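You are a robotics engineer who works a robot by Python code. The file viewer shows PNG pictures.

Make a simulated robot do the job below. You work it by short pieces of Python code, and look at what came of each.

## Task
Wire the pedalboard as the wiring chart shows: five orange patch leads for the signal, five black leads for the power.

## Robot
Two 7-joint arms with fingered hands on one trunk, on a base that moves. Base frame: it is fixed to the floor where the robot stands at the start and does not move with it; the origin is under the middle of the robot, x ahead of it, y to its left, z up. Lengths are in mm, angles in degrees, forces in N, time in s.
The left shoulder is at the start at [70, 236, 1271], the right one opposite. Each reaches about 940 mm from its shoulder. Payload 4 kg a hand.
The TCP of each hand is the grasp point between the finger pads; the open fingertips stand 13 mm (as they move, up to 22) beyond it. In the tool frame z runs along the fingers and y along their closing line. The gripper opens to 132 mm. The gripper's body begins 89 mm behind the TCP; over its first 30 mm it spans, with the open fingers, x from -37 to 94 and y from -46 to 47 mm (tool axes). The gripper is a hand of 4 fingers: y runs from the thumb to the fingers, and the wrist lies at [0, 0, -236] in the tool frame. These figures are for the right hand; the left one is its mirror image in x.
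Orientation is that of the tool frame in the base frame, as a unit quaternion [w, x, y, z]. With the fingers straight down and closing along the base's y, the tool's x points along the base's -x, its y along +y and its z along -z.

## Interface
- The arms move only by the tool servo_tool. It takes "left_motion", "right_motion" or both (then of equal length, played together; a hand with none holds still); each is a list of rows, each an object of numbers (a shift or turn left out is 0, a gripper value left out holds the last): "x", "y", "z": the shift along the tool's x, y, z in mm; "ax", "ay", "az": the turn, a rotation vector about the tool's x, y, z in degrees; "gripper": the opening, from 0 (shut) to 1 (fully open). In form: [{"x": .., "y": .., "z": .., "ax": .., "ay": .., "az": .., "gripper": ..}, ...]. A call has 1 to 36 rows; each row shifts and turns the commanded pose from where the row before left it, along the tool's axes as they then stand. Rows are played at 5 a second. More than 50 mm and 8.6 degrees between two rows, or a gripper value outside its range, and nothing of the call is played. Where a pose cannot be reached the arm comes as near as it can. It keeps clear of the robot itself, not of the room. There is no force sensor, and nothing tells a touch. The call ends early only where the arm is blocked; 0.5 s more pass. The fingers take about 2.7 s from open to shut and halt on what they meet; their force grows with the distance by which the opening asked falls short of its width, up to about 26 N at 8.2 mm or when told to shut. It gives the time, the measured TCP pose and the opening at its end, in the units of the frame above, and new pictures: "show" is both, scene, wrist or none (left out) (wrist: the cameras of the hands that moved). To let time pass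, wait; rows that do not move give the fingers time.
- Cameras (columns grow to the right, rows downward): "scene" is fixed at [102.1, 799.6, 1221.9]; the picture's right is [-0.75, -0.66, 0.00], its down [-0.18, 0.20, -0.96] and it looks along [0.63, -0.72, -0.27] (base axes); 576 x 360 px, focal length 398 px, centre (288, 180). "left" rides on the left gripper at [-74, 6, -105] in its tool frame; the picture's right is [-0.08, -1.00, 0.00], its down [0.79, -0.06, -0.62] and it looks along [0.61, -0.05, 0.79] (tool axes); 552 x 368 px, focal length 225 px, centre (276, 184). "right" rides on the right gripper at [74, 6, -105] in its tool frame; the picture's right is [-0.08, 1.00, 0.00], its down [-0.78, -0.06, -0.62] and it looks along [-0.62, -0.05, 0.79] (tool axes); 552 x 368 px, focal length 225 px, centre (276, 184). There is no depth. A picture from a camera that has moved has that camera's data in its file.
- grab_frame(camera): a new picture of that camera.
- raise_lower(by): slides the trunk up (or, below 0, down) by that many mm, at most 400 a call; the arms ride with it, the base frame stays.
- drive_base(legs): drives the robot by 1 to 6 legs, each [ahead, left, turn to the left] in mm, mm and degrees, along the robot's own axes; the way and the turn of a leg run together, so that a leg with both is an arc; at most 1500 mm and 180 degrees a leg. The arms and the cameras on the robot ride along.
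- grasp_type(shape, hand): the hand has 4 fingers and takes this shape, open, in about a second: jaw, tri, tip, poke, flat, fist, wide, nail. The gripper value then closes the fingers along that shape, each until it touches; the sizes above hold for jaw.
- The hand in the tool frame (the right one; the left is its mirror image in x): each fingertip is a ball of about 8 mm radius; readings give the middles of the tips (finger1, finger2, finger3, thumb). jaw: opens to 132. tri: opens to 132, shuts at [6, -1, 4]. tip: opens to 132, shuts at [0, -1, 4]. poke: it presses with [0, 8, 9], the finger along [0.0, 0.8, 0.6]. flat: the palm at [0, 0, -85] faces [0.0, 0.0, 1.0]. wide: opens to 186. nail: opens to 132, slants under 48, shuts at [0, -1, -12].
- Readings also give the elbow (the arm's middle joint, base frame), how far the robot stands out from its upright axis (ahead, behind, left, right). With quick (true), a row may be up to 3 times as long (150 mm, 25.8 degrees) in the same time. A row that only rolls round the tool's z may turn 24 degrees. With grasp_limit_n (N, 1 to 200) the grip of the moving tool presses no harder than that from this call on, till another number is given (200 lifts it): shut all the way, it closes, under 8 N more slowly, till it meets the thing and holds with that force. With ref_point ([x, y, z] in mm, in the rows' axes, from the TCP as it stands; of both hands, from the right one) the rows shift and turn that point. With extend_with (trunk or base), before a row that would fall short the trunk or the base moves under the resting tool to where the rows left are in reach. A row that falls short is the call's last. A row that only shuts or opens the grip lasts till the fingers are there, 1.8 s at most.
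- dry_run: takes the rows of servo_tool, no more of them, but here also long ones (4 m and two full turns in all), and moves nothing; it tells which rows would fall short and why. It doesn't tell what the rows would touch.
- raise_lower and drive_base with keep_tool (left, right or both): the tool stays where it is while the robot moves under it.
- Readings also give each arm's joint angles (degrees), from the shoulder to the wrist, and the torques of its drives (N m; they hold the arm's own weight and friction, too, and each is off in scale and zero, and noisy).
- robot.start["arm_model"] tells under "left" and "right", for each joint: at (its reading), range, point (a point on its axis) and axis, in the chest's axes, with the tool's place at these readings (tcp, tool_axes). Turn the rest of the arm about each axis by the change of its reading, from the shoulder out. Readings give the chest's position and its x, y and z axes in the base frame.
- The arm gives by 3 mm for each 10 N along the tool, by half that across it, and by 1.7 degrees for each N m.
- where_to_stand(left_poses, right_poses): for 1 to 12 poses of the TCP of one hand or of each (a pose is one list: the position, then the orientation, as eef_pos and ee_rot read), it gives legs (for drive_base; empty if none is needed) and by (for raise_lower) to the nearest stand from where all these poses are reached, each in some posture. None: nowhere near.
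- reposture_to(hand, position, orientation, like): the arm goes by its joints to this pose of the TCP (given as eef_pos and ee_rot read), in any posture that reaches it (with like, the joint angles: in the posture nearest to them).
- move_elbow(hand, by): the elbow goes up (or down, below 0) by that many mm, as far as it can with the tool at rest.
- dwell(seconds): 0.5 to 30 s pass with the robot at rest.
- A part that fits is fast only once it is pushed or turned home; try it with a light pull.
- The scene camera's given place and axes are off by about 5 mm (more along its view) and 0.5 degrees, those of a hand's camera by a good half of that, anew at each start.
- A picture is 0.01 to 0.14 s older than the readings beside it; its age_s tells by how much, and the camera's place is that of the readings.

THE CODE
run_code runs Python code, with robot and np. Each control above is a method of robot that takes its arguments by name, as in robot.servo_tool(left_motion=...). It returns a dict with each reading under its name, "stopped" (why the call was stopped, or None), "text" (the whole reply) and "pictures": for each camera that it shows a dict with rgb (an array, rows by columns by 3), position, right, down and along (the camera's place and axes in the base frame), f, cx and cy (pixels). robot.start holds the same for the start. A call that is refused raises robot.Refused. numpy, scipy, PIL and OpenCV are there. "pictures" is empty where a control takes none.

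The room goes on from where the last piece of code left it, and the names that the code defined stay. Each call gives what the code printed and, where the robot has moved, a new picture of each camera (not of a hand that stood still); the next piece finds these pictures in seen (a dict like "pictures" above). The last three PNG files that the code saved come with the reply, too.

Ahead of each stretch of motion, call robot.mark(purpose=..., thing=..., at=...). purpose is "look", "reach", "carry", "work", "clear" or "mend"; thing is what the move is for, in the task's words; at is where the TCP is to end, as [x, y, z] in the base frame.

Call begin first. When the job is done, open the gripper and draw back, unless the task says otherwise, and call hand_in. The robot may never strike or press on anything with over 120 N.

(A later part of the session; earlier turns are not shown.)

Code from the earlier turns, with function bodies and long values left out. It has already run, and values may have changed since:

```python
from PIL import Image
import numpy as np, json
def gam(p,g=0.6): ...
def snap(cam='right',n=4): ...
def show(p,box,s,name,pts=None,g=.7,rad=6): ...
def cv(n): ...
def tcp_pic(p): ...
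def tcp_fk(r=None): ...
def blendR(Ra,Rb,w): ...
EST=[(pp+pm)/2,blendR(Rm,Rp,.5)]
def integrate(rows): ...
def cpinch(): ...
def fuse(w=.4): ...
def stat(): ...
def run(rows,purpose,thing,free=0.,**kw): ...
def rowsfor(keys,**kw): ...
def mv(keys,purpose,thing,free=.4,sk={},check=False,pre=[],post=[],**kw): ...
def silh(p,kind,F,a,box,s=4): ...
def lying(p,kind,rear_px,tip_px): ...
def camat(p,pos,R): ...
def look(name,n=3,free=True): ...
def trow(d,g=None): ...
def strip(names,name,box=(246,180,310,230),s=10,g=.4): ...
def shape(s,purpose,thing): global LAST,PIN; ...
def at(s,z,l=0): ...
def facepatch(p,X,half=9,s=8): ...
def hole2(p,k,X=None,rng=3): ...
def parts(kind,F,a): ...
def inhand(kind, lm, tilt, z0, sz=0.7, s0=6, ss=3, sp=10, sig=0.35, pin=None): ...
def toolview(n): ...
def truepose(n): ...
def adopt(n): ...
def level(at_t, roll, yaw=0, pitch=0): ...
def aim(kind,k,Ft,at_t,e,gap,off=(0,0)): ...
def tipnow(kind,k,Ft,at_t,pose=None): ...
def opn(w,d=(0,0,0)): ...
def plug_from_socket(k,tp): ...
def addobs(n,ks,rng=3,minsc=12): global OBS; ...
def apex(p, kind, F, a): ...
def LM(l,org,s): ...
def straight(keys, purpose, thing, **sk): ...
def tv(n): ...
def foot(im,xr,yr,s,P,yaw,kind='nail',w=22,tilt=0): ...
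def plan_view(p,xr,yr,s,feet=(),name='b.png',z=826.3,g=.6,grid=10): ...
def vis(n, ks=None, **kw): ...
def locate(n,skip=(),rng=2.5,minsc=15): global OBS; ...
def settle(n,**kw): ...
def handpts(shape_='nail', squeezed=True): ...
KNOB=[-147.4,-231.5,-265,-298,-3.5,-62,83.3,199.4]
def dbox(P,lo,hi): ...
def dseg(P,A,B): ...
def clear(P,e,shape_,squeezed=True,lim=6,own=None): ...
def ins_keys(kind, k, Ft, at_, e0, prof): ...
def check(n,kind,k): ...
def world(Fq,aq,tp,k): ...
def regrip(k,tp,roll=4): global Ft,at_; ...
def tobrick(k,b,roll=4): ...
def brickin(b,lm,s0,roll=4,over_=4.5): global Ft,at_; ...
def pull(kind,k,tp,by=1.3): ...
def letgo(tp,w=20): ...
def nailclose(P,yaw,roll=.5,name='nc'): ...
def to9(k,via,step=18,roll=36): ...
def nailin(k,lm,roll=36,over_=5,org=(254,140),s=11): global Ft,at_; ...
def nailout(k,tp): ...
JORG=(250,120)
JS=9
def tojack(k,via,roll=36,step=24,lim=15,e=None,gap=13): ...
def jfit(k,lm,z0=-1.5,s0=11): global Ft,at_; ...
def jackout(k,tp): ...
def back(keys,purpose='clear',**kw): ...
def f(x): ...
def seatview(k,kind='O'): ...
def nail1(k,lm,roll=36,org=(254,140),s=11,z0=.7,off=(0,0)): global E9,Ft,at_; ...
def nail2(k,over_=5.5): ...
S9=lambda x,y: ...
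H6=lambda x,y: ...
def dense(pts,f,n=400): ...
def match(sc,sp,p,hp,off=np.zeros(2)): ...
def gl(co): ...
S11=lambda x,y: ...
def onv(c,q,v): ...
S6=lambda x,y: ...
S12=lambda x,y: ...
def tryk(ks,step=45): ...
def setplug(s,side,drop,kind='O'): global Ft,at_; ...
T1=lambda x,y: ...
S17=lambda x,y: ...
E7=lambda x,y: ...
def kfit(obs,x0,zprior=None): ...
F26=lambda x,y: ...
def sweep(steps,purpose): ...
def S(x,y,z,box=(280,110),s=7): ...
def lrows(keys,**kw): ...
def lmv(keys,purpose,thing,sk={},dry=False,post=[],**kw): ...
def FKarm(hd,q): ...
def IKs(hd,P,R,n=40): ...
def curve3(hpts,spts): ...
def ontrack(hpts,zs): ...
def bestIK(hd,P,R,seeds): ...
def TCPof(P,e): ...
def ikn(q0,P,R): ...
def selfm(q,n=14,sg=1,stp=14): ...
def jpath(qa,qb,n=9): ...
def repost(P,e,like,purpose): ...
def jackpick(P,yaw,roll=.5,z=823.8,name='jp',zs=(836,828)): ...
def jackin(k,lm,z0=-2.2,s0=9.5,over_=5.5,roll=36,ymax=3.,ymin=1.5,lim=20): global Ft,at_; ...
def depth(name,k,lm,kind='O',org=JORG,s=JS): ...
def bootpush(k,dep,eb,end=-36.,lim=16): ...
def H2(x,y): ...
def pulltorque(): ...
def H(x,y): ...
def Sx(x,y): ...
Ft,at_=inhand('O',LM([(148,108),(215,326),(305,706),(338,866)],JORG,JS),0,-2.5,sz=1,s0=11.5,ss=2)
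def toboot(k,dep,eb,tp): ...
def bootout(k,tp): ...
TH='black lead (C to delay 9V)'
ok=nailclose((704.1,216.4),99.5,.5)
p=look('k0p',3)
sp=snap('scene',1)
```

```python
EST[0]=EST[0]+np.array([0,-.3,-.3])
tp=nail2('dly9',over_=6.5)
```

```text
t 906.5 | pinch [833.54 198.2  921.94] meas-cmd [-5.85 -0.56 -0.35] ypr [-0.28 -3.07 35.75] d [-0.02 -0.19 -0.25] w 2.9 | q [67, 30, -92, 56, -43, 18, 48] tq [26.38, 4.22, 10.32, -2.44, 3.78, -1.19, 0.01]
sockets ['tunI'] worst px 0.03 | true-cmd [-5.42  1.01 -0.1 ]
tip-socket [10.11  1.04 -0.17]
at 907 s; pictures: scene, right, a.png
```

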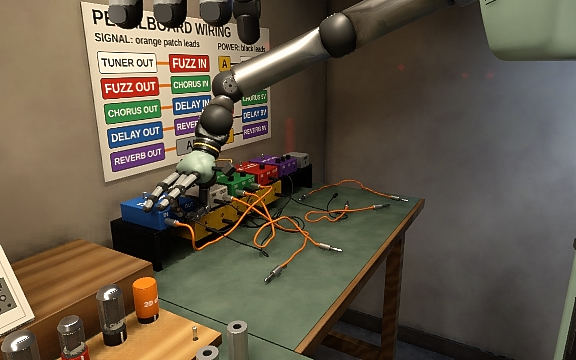

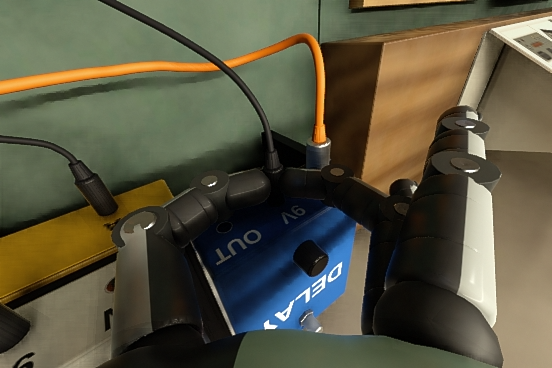

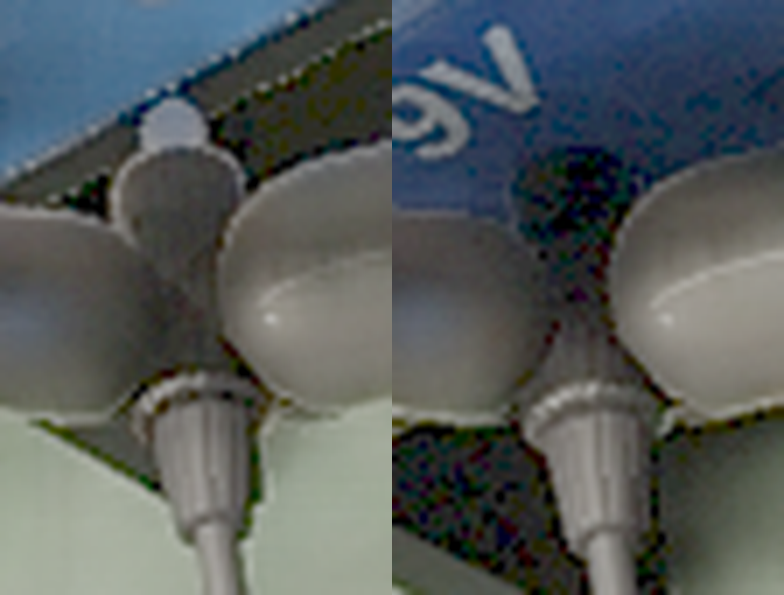

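```python
ok=nailout('dly9',tp);print(ok)
seatview('dly9','K')
```

```text
t 907.2 | pinch [833.38 198.1  922.02] meas-cmd [ 0.76 -1.34 -0.18] ypr [-0.46 -2.86 35.95] d [-0.2   0.02 -0.05] w 3.0 | q [67, 31, -92, 58, -43, 17, 48] tq [22.72, 3.62, 9.17, 0.64, 1.69, 0.18, 0.08]
sockets ['dlyO', 'tunI'] worst px 0.19 | true-cmd [ 2.31 -0.23 -0.97]
tip-socket [11.09  0.42 -1.05]
t 908.2 | pinch [834.86 199.94 923.31] meas-cmd [0.16 0.72 1.99] ypr [-0.46 -2.85 36.06] d [-0.2   0.03  0.06] w 12.9 | q [67, 30, -92, 57, -43, 17, 48] tq [21.34, 2.77, 7.63, 0.63, 0.99, 0.28, 0.01]
True
sockets ['dlyO'] worst px 0.03 | true-cmd [0.68 0.39 2.11]
box (253, 142, 305, 230) s 8
at 908 s; pictures: scene, right, a.png, c.png
```

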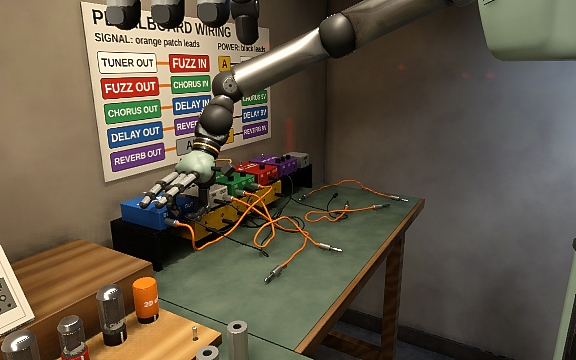

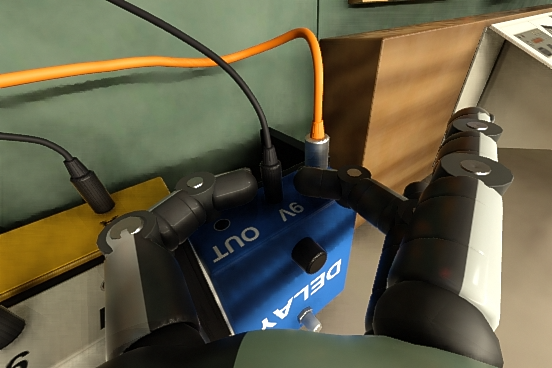

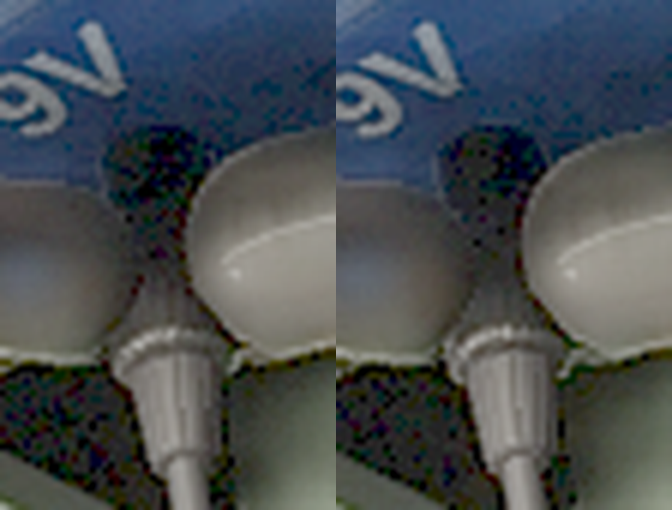

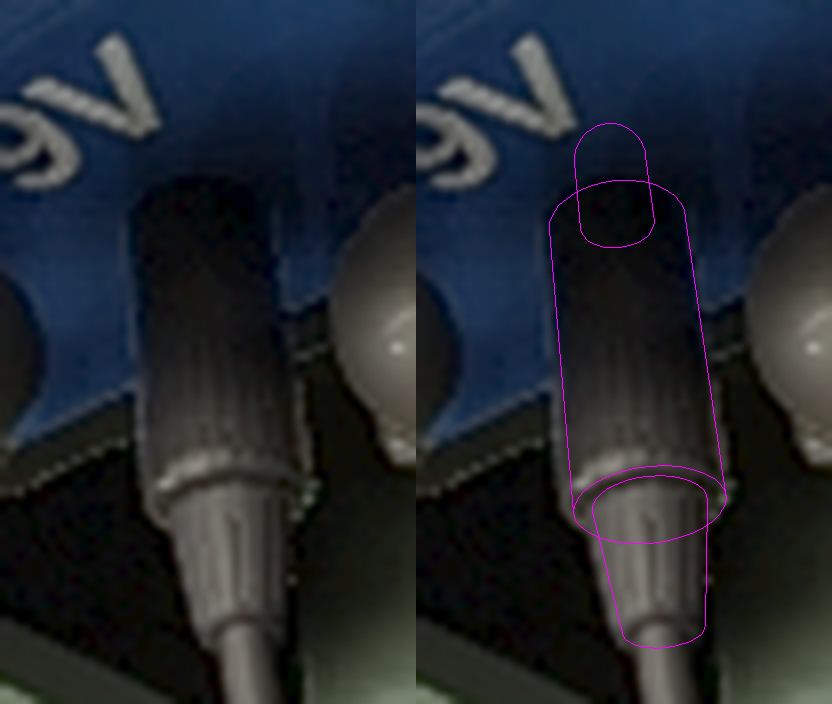

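```python
TH='orange patch lead (tuner out to fuzz in)'
P0=cpinch();up=-EST[1][:,2]
r=mv([(P0+24*up+[-5,0,0],(0,-3,36)),((790,160,985),(3,-3,25)),((660,70,985),(25,-15,0))],'reach',TH,check=True,step=38,blend=15,g=60/132,gspan=(.3,.9))
p=look('mid1',4);h=tv('mid1')
plan_view(h,(530,860),(-200,220),2.7,[],name='b.png',z=826.3,grid=20)
Image.fromarray(gam(p,.6)['rgb']).resize((1104,736),Image.LANCZOS).save('c.png')
sp=snap('scene',4);show(sp,(200,180,360,290),7,'a.png',g=.7)
```

```text
t 910.8 | pinch [656.99  70.8  986.04] meas-cmd [-3.    0.82  1.03] ypr [ 24.81 -14.86  -0.03] d [-0.19  0.14 -0.03] w 55.8 | q [92, 31, -117, 97, -71, 11, 61] tq [18.86, 0.43, 8.11, 0.04, -0.41, 0.39, -0.07]
at 911 s; pictures: scene, right, b.png, c.png, a.png
```

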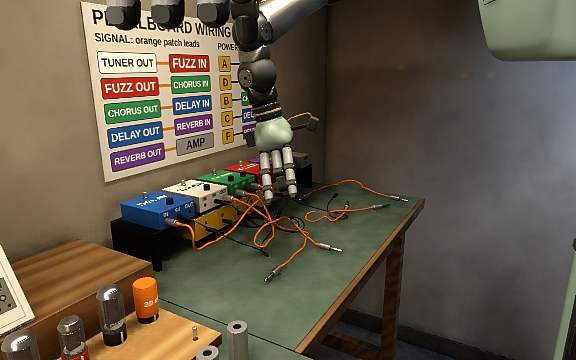

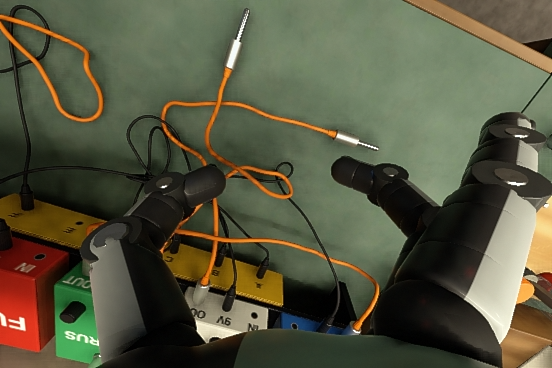

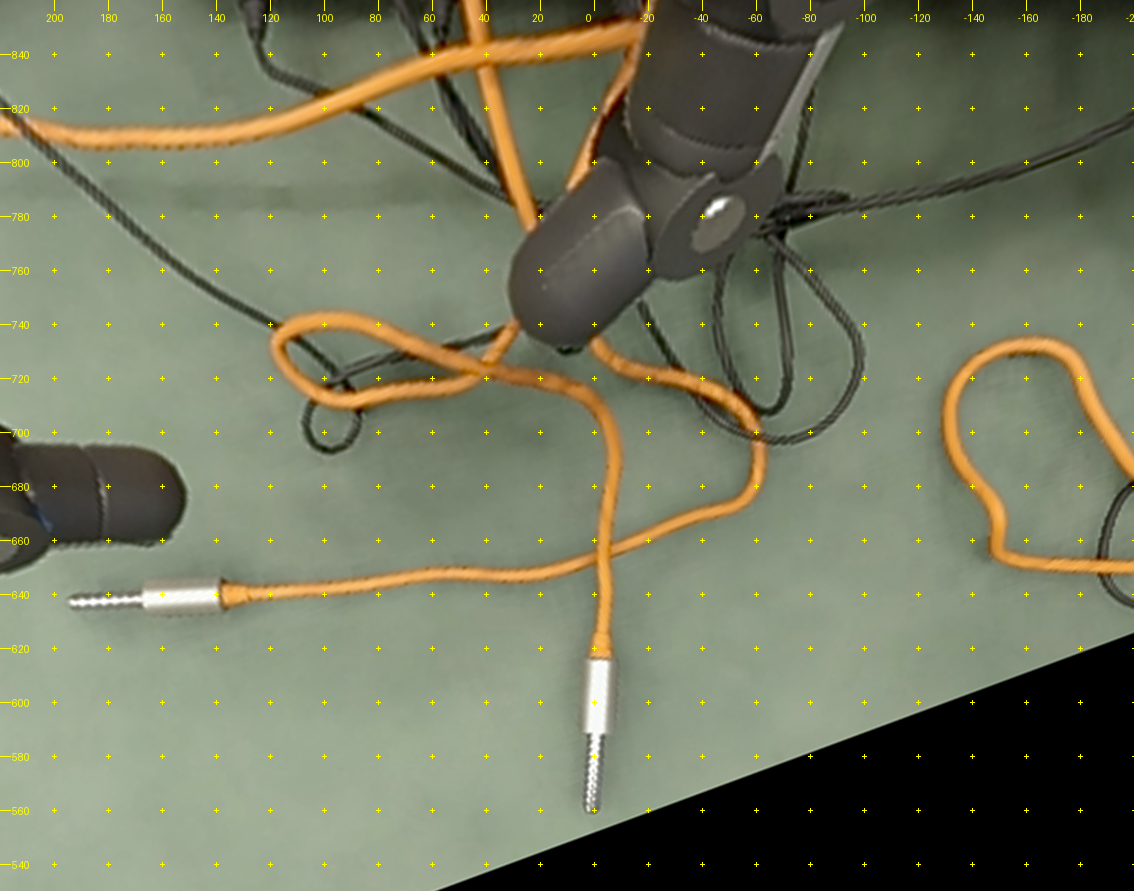

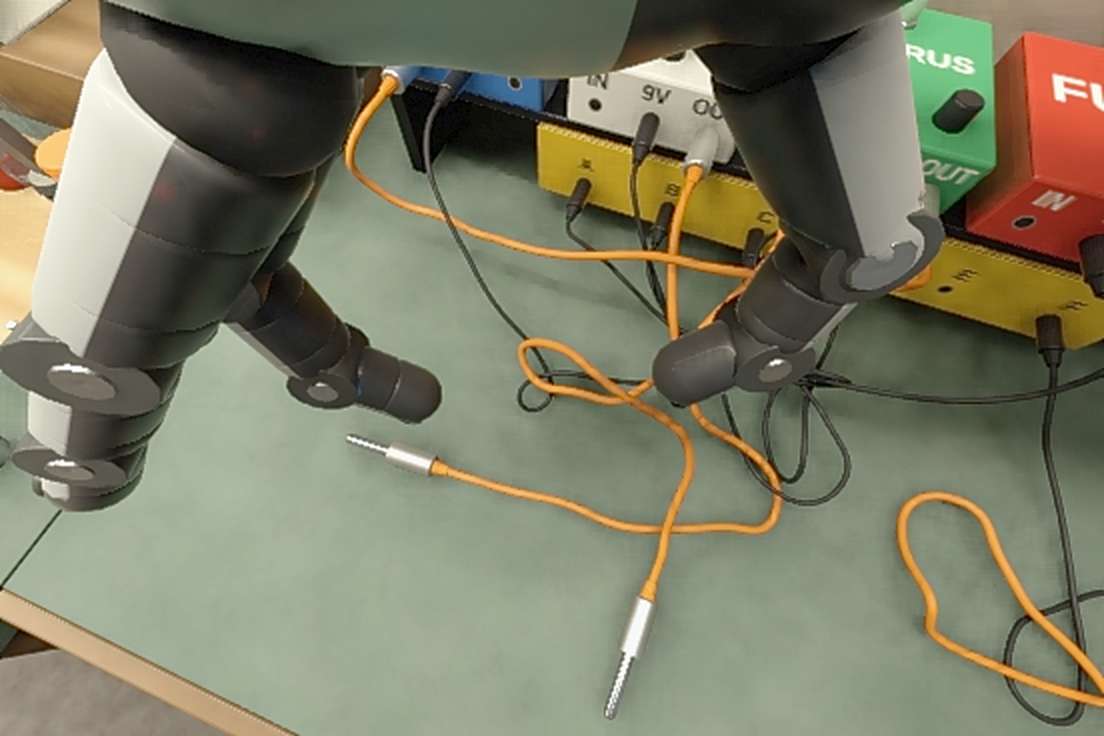

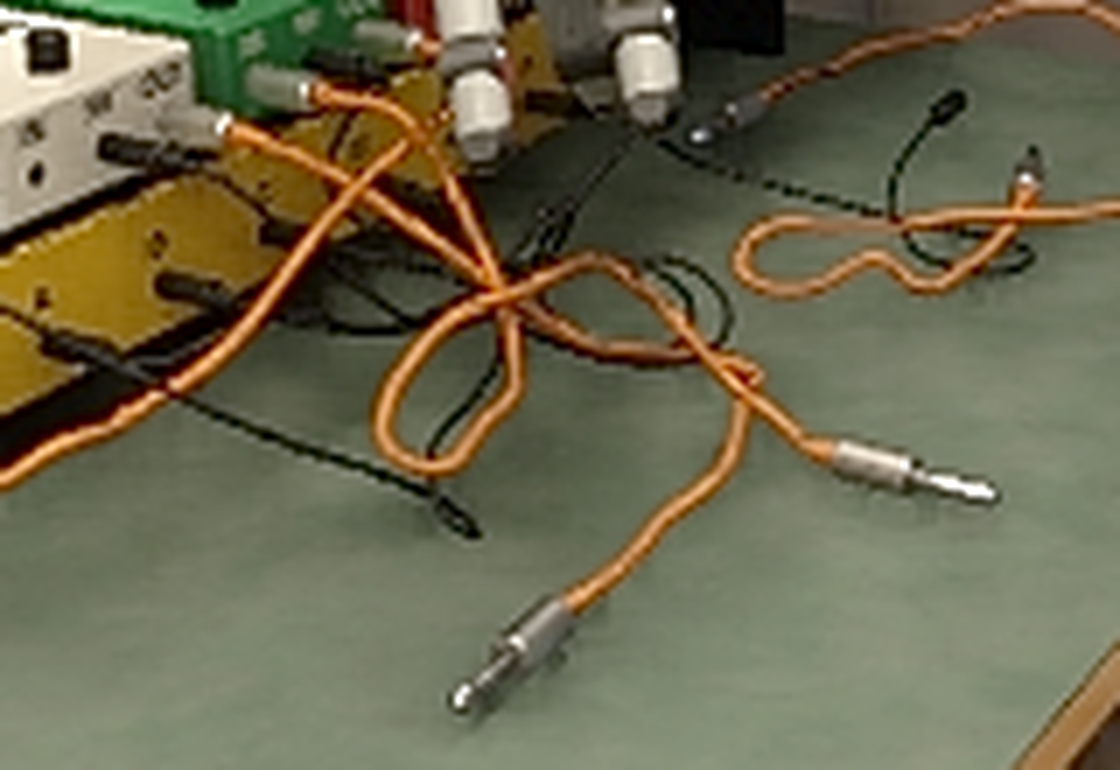

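```python
for roll in (36,43,48,53):
    setplug(8.5,-.3,-2.3);e=(0,-2,roll);print('stage1',roll,end=' ');clear(aim('O','fuzI',Ft,at_,e,-13),e,'nail',own='fuzI',lim=6)
    setplug(-8.5,-.8,-2.8);e=(0,0,roll);print('   boot',roll,end=' ');clear(aim('O','fuzI',Ft,at_,e,-29.8),e,'nail',own='fuzI',lim=6)
for roll in (33,36,40):
    setplug(8.5,-.3,-2.3);e=(1.5,-1,roll);print('fuzO',roll,end=' ');clear(aim('O','fuzO',Ft,at_,e,-29.8),e,'nail',own='fuzO',lim=6)
print(KNOB)
```

```text
stage1 36 clear: {'thumb/plug fuz9': -1.2}
   boot 36 clear: {'thumb/plug fuz9': -0.4}
stage1 43 clear: {'thumb/plug fuz9': 2.5}
   boot 43 clear: {'thumb/plug fuz9': 3.5}
stage1 48 clear: {'palm/fuz': 2.3, 'palm/rev': 3.7, 'thumb/plug fuz9': 5.2}
   boot 48 clear: {'palm/fuz': 3.0, 'palm/rev': 5.4}
stage1 53 clear: {'palm/rev': -3.3, 'palm/fuz': -0.7, 'palm/knob-231': 5.4}
   boot 53 clear: {'palm/rev': -0.5, 'palm/fuz': 0.1}
fuzO 33 clear: {'wingF/fuz': -0.8, 'thumb/rev': 3.9}
fuzO 36 clear: {'wingF/fuz': 3.0, 'thumb/rev': 3.6, 'palm/knob-265': 3.7}
fuzO 40 clear: {'palm/knob-265': -2.0, 'thumb/rev': 3.5}
[-147.4, -231.5, -265, -298, -3.5, -62, 83.3, 199.4]
at 911 s; pictures: none, as the robot has not moved
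```

```python
r=mv([((640,135,930),(80,-4,0)),((639,146.5,880),(92,0,.5)),((639,146.5,852),(92,0,.5))],'reach',TH,check=True,step=36,g=25/132,gspan=(0,.6))
p=look('o2h',4)
plan_view(tv('o2h'),(585,695),(100,210),8,[((639,146.5),92,'nail',25)],name='b.png',z=828,grid=10)
```

```text
t 914.0 | pinch [639.92 143.29 852.39] meas-cmd [ 0.93 -3.23  0.39] ypr [91.91 -0.2   0.43] d [-0.09 -0.2  -0.07] w 25.1 | q [79, 19, -124, 89, -52, -10, -1] tq [18.36, 0.0, 6.38, 0.94, 0.0, 0.23, 0.03]
at 914 s; pictures: scene, right, b.png
```

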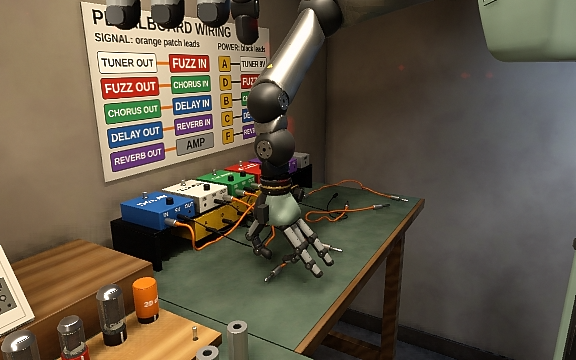

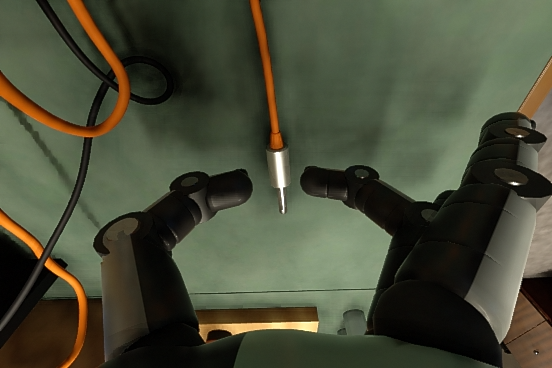

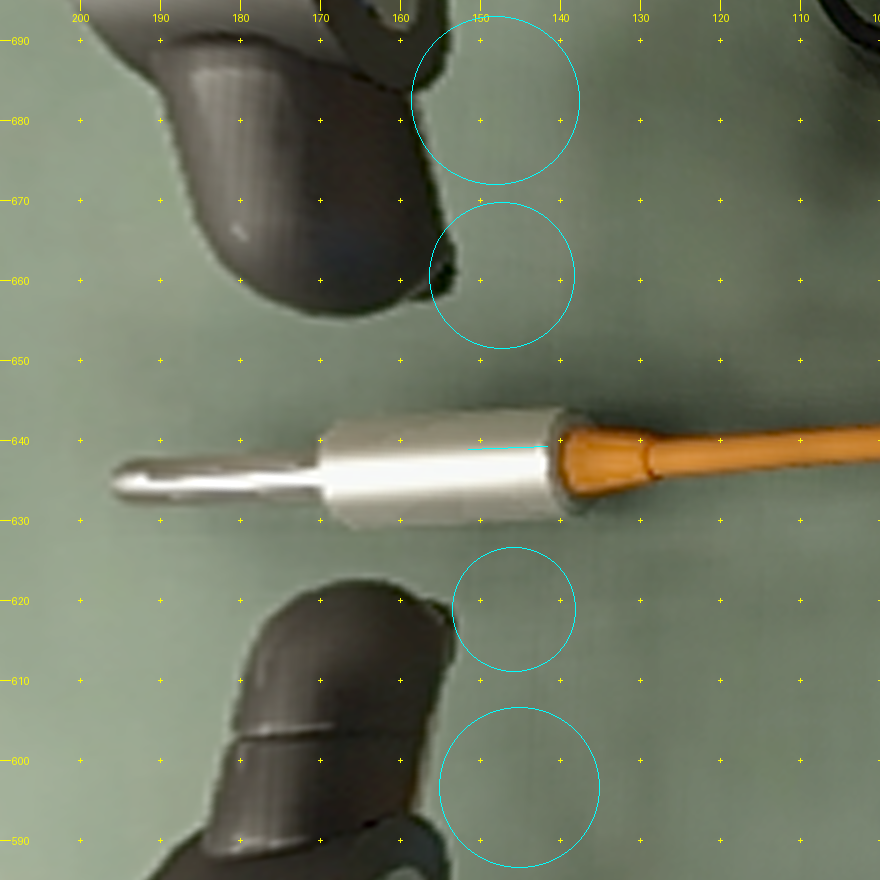

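```python
ok=jackpick((637.0,145.6),92.5,.5,name='o2p');print(ok)
```

```text
t 915.0 | pinch [638.4  146.45 824.09] meas-cmd [1.41 0.83 0.29] ypr [92.49 -0.19  0.43] d [-0.01 -0.19 -0.07] w 25.4 | q [76, 18, -125, 85, -50, -10, -4] tq [16.62, 0.91, 5.47, 1.03, -0.3, 0.23, 0.03]
t 915.9 | pinch [638.46 146.24 824.39] meas-cmd [1.47 0.61 0.59] ypr [92.49 -0.19  0.43] d [-0.01 -0.19 -0.07] w 12.0 | q [76, 18, -125, 85, -50, -10, -3] tq [17.12, 0.66, 5.49, 1.06, -0.2, 0.27, 0.09]
t 917.2 | pinch [638.42 146.96 853.39] meas-cmd [ 1.4   1.34 -0.41] ypr [92.49 -0.17  0.59] d [-0.01 -0.17  0.09] w 9.1 | q [79, 19, -123, 90, -53, -10, -1] tq [18.38, 0.21, 6.85, 0.56, -0.2, 0.15, 0.06]
[[22.2, 84.7, -0.2], [0.4, 10.7, -11.4], [-22.7, 86.6, -0.3], [0.5, -15.6, -12.7]]
True
at 917 s; pictures: scene, right, a.png
```

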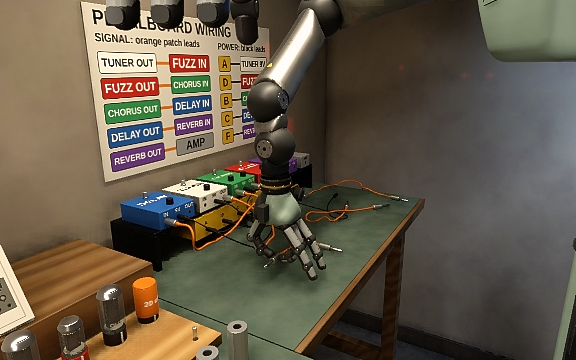

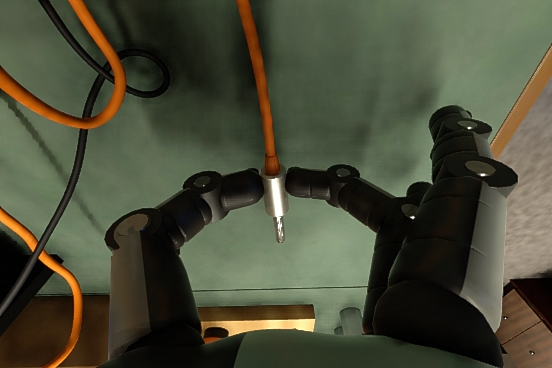

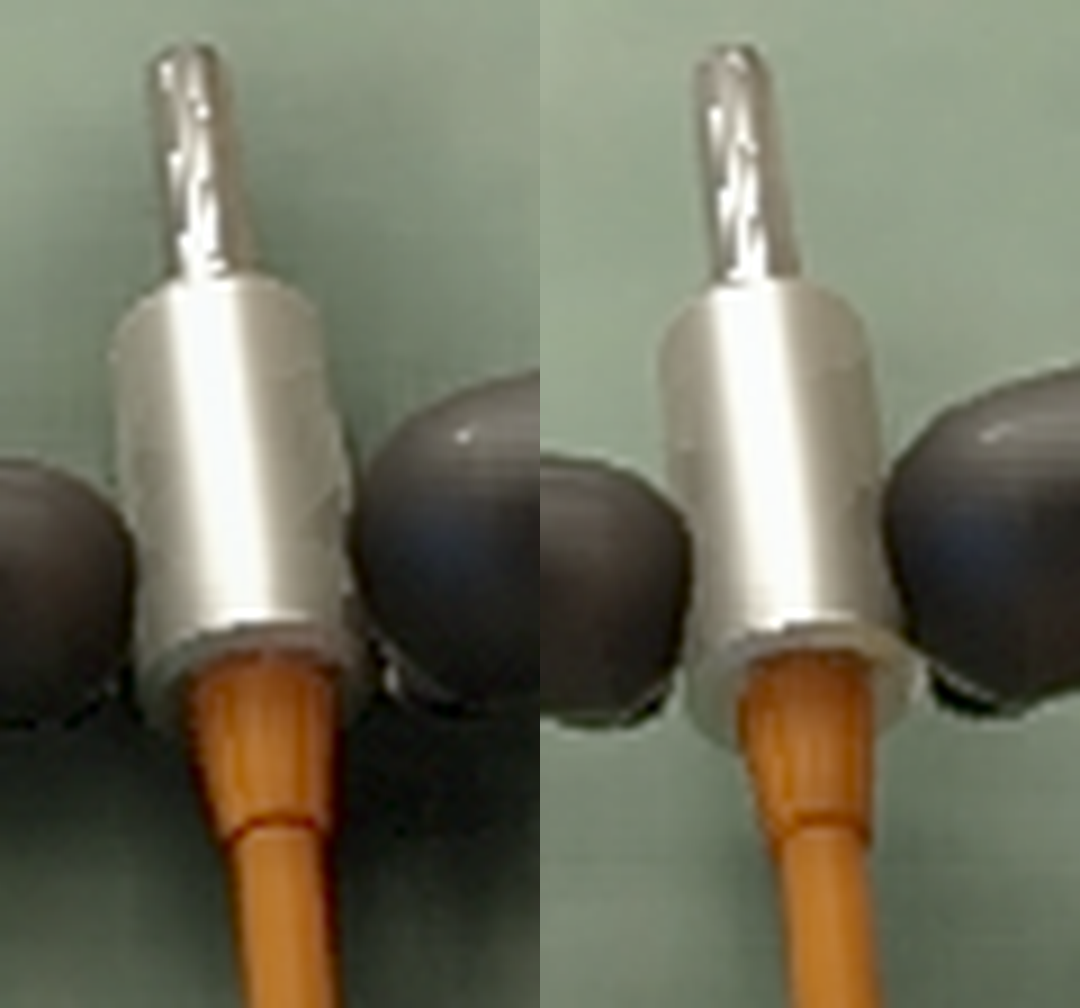

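```python
Ft,at_=inhand('O',LM([(190,42),(220,277),(267,650),(287,815)],JORG,JS),0,-2.5,sz=1,s0=8,ss=2)
r=mv([((560,108,862),(112,0,0)),((495,35,868),(128,0,0)),((475,-60,880),(130,0,0)),((505,-135,900),(115,0,0))],'carry',TH,check=True,step=26,sk=dict(grasp_limit_n=8))
if r:
    sp=snap('scene',1);show(sp,(220,170,440,300),5,'a.png',g=.7)
```

```text
s,side,drop,pitch,yaw [ 7.89 -0.13 -2.54  0.77  1.18] sd [0.66 0.12 0.82 0.56 0.24] res [-0.2  0.1  0.3 -0.3  0.   0.5 -0.1 -0.3]
t 921.6 | pinch [ 507.01 -136.85  898.2 ] meas-cmd [ 2.01 -1.87 -1.8 ] ypr [114.9   -0.15   0.05] d [-0.1  -0.15  0.05] w 7.4 | q [69, 75, -121, 131, -50, -36, -50] tq [6.82, 4.67, 4.04, 3.98, -0.18, 0.03, 0.15]
at 922 s; pictures: scene, right, a.png
```

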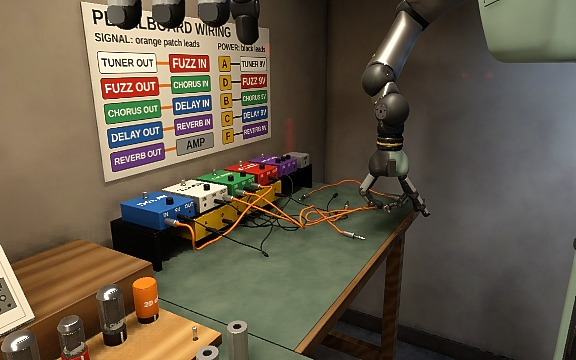

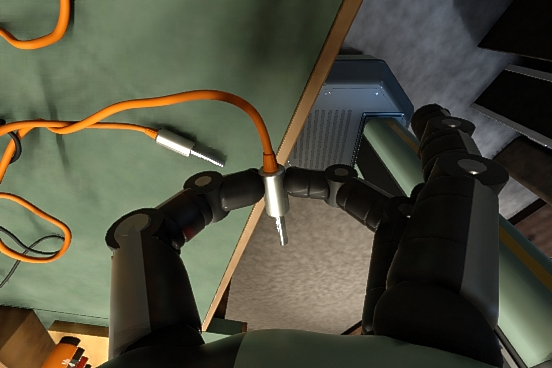

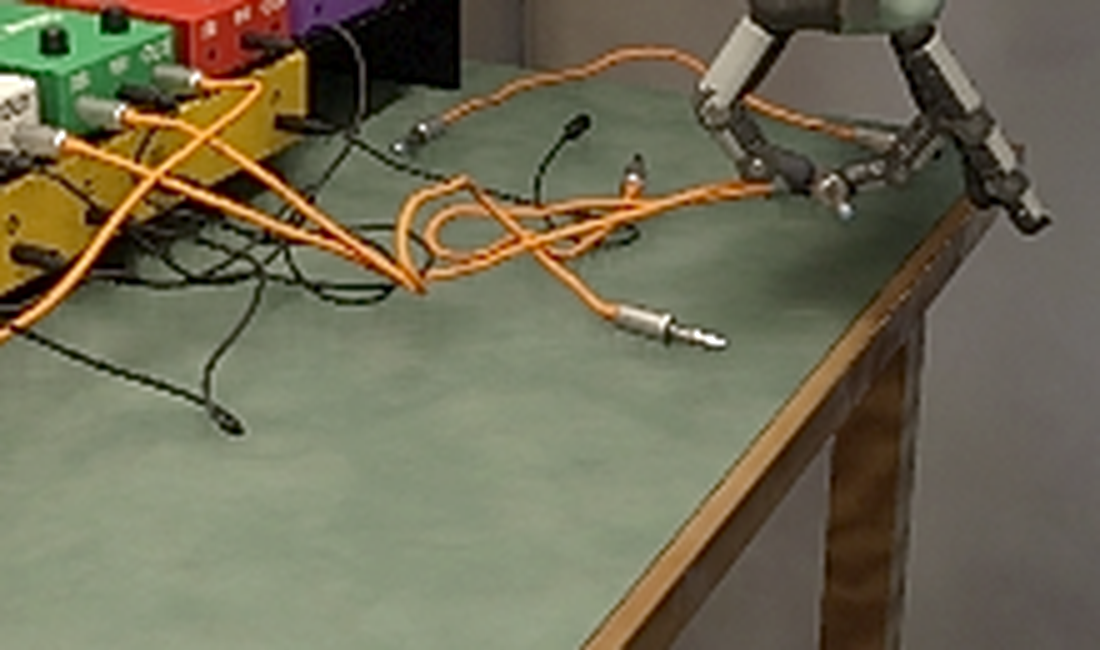

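```python
p=look('o2x',2);h=tv('o2x');show(p,(270,80,552,330),4,'a.png',g=.7)
plan_view(h,(480,760),(-220,60),3.5,[],name='b.png',z=835,grid=20)
```

```text
at 923 s; pictures: a.png, b.png
```

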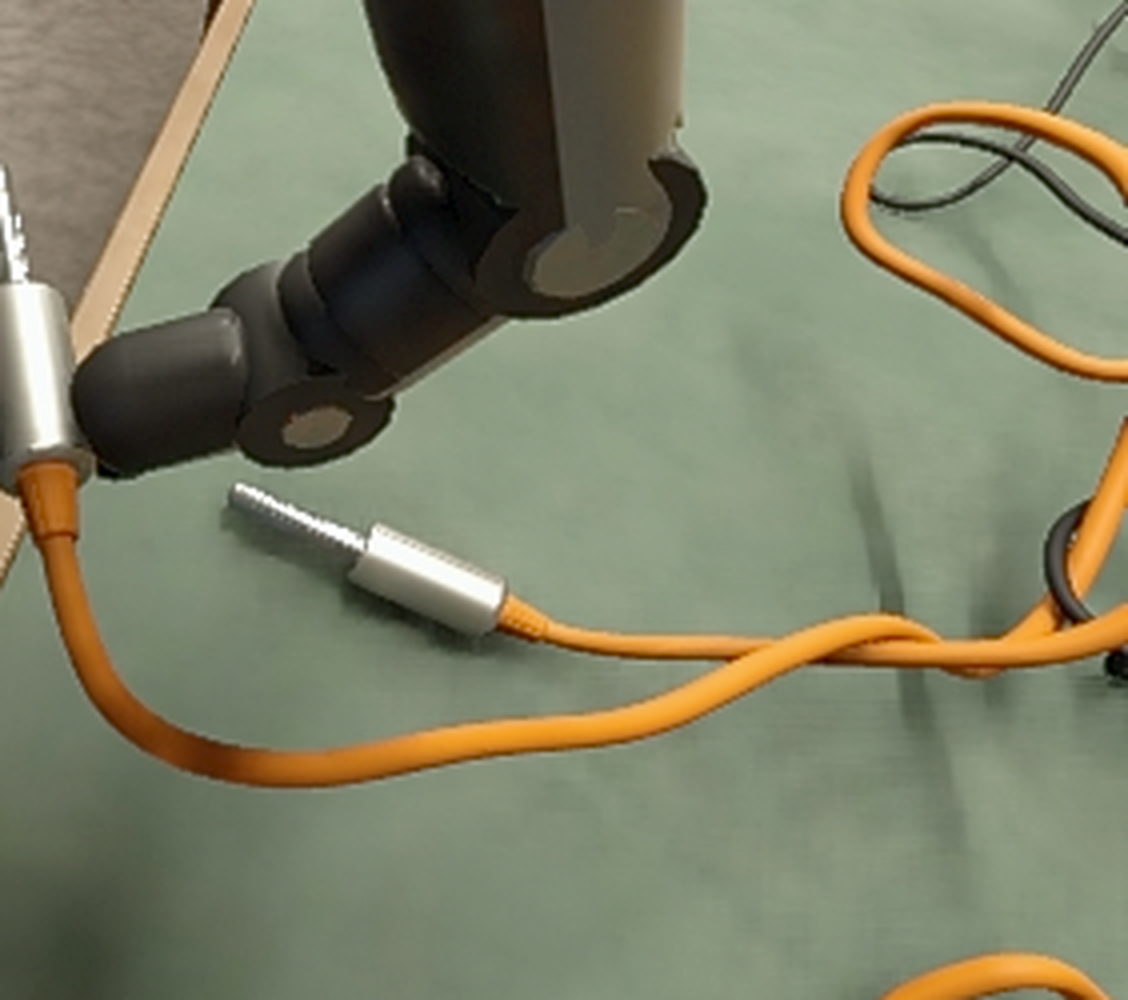

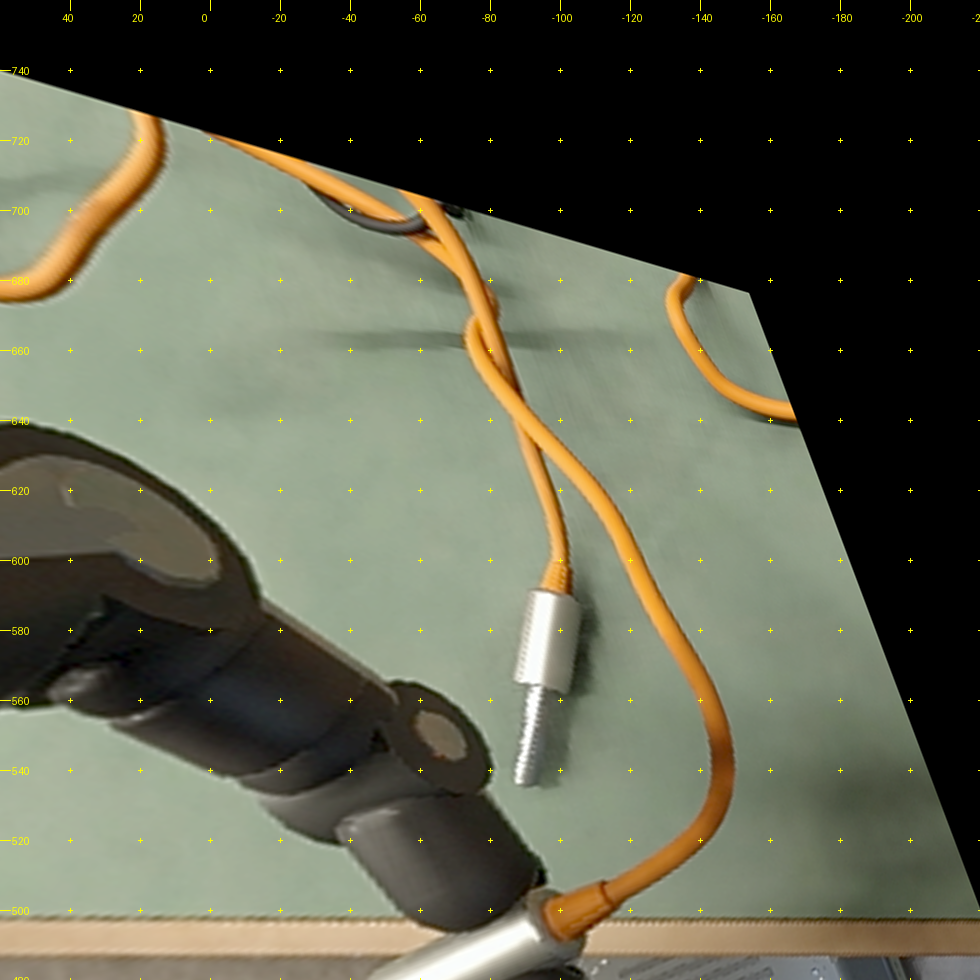

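```python
e=(0,-2,45)
r=mv([((580,-150,985),(70,0,5)),((680,-135,985),(15,-2,28)),((745,-114,932),e)],'carry',TH,check=True,step=28,sk=dict(grasp_limit_n=10))
if r:
    sp=snap('scene',1);show(sp,(220,150,400,290),6,'a.png',g=.7)
    p=look('fuzI_a',2);Image.fromarray(gam(p,.55)['rgb']).resize((1104,736),Image.LANCZOS).save('b.png')
```

```text
t 929.3 | pinch [ 745.4  -113.97  931.51] meas-cmd [ 0.4   0.02 -0.5 ] ypr [ 0.52 -1.57 44.94] d [ 0.52  0.43 -0.06] w 7.0 | q [61, 75, -102, 83, -26, 36, 36] tq [10.8, 8.38, 7.59, 0.16, 0.67, 0.81, 0.13]
at 929 s; pictures: scene, right, a.png, b.png
```

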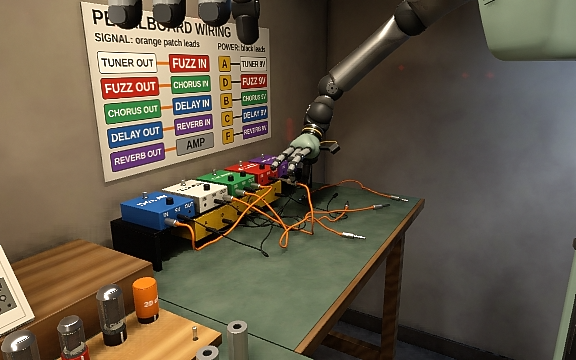

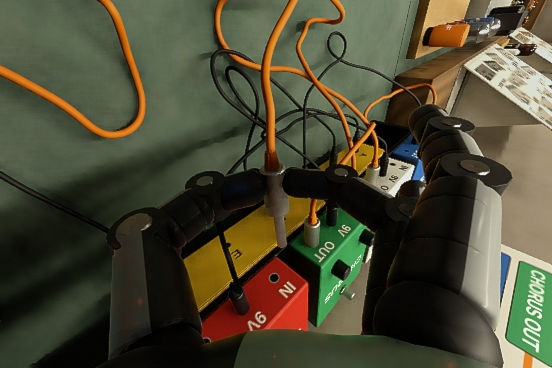

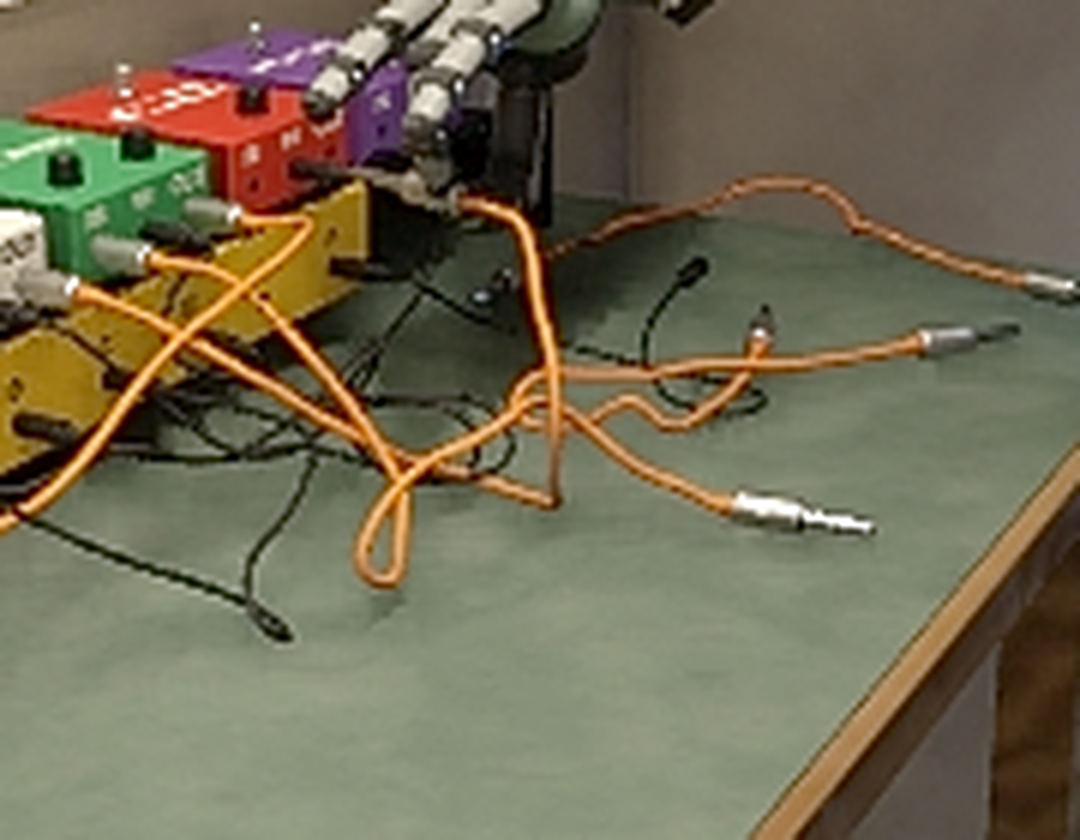

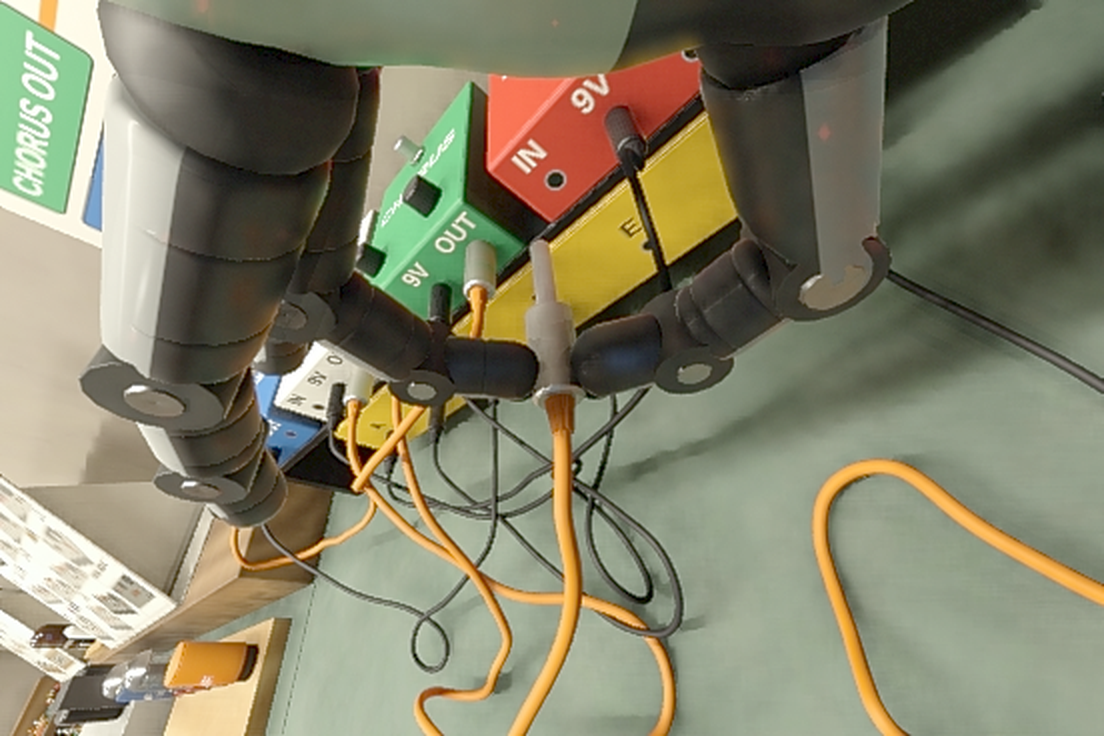

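```python
show(p,(250,110,310,232),JS,'a.png',g=.6)
```

```text
at 929 s; pictures: a.png
```

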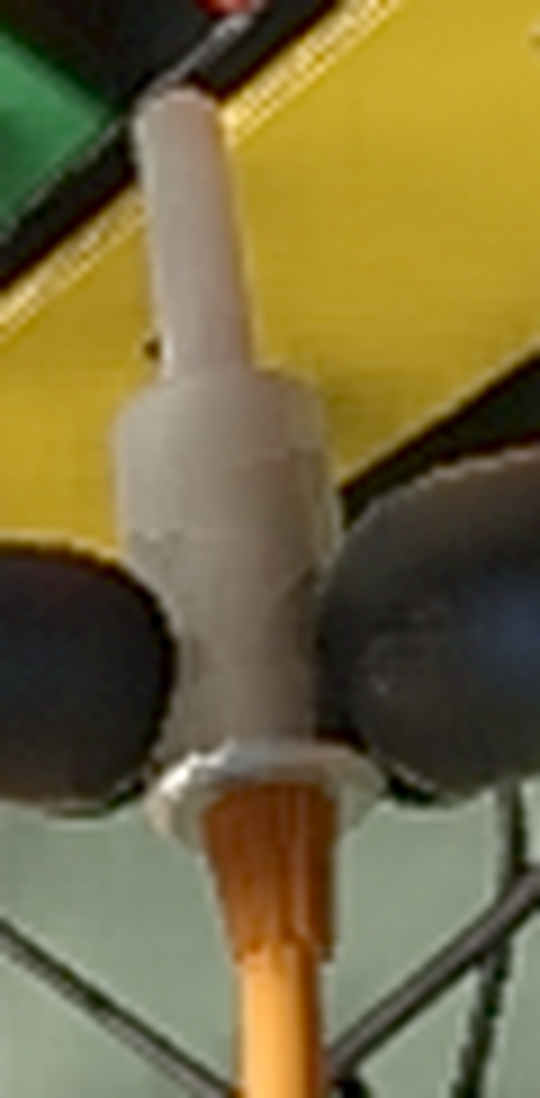

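```python
k='fuzI'
Ft,at_=inhand('O',LM([(178,88),(220,368),(270,783),(283,940)],(250,110),JS),0,-2.2,sz=.8,s0=8,ss=2)
for roll in (38,41,44):
    e=level(at_,roll);print(np.round(e,1),end=' ');clear(aim('O',k,Ft,at_,e,-13),e,'nail',own=k,lim=6)
```

```text
s,side,drop,pitch,yaw [ 8.3   0.02 -1.66  7.71  1.78] sd [0.43 0.12 0.69 0.55 0.24] res [ 0.2  0.1 -0.2 -0.2 -0.4 -0.4  0.4  0.4]
[-2.2 -9.1 38. ] clear: {'thumb/plug fuz9': 0.7}
[-2.3 -9.3 41. ] clear: {'thumb/plug fuz9': 2.3, 'palm/fuz': 6.0}
[-2.5 -9.4 44. ] clear: {'palm/fuz': 1.7, 'thumb/plug fuz9': 4.0}
at 929 s; pictures: none, as the robot has not moved
```

```python
e=level(at_,42)
r=mv([(aim('O',k,Ft,at_,e,26),e),(aim('O',k,Ft,at_,e,13),e)],'carry',TH,check=True,step=14,blend=8)
p=look(k+'_s',3);settle(k+'_s');print(r['right_fingertips'])
show(p,(250,110,310,232),JS,'a.png',g=.6)
Image.fromarray(gam(p,.55)['rgb']).resize((1104,736),Image.LANCZOS).save('b.png')
```

```text
t 931.0 | pinch [ 787.47 -116.14  919.53] meas-cmd [ 0.72 -1.32 -0.57] ypr [-2.32 -9.48 42.2 ] d [ 0.05 -0.17  0.2 ] w 7.0 | q [69, 63, -110, 66, -34, 47, 34] tq [15.29, 7.06, 6.64, -0.74, 0.62, 0.7, 0.04]
sockets ['E', 'fuzI'] worst px 0.05 | true-cmd [ 0.3  -0.56 -0.22]
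[[23.5, 76.8, 3.6], [0.3, 10.1, -10.9], [-22.9, 83.4, 1.7], [0.1, -16.1, -12.2]]
at 931 s; pictures: scene, right, a.png, b.png
```

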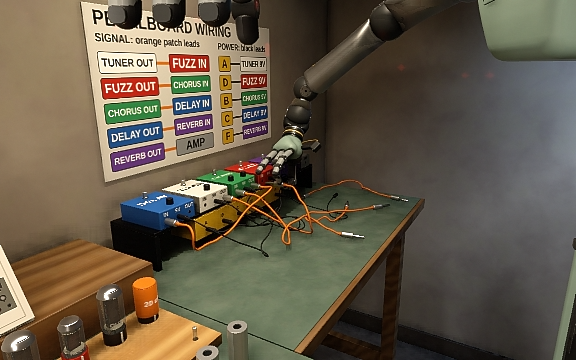

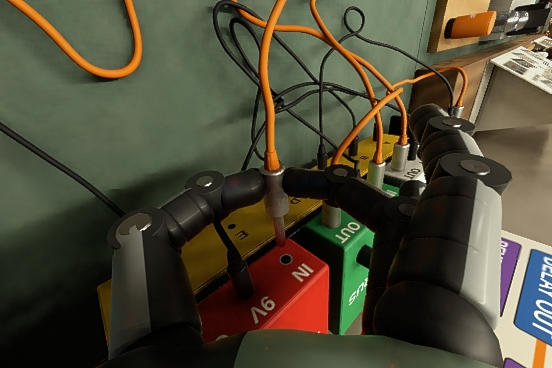

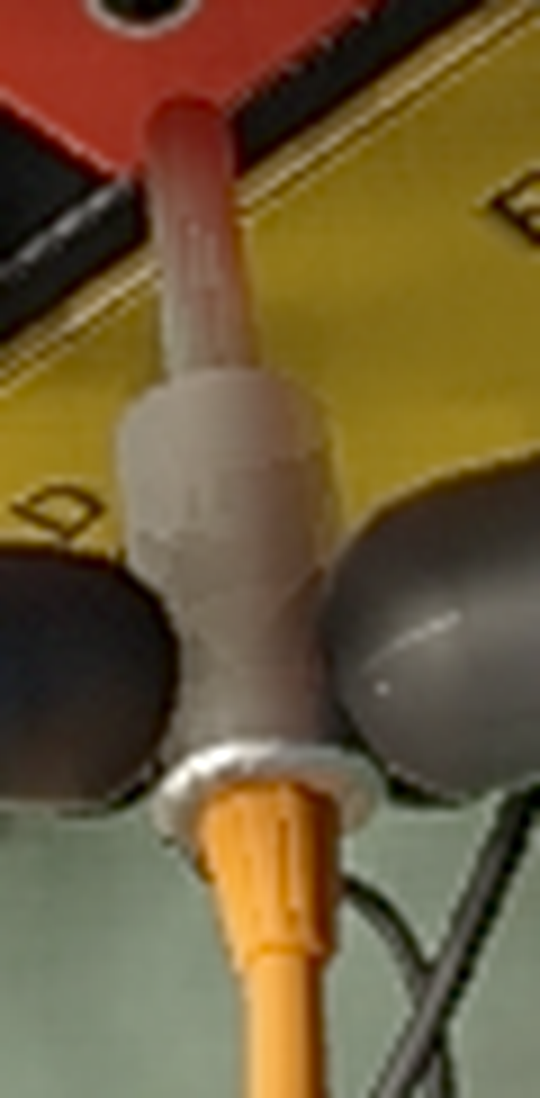

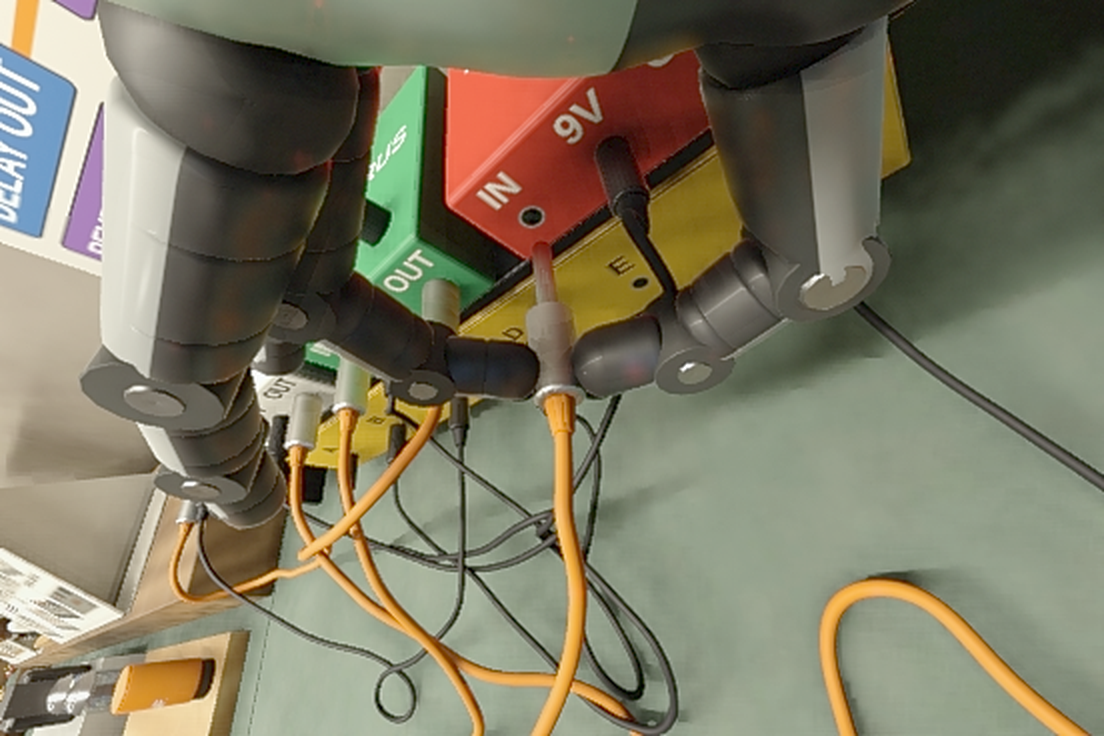

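```python
Ft,at_=inhand('O',LM([(188,96),(222,367),(268,780),(285,946)],(250,110),JS),0,-2.0,sz=.8,s0=8.2,ss=2)
e=level(at_,42);print(e)
keys=[(aim('O',k,Ft,at_,e,g),e) for g in (9,4.5,1.5,-1,-3.5,-7,-11,-14.5,-16)]
r=straight(keys,'work',TH,grasp_limit_n=12)
tp=check(k+'_mid','O',k)
strip([k+'_s',k+'_mid'],'a.png',box=(250,110,330,232),s=6.5,g=.55)
```

```text
s,side,drop,pitch,yaw [ 8.8  -0.03 -2.21  6.73  1.17] sd [0.45 0.11 0.69 0.55 0.24] res [-0.  -0.1  0.1  0.2 -0.1  0.   0.  -0.1]
(np.float64(-1.5648973656992926), np.float64(-7.774234927757758), 42)
t 933.2 | pinch [ 811.51 -113.98  920.18] meas-cmd [-4.75  0.41  0.43] ypr [-2.01 -8.39 41.9 ] d [-0.45 -0.62 -0.1 ] w 6.2 | q [69, 59, -110, 60, -34, 49, 34] tq [19.9, 6.4, 9.42, -2.85, 2.52, -0.41, 0.0]
sockets [] worst px None | true-cmd [-5.08  0.18  0.56]
tip-socket [10.98  0.15  0.12]
at 933 s; pictures: scene, right, a.png
```

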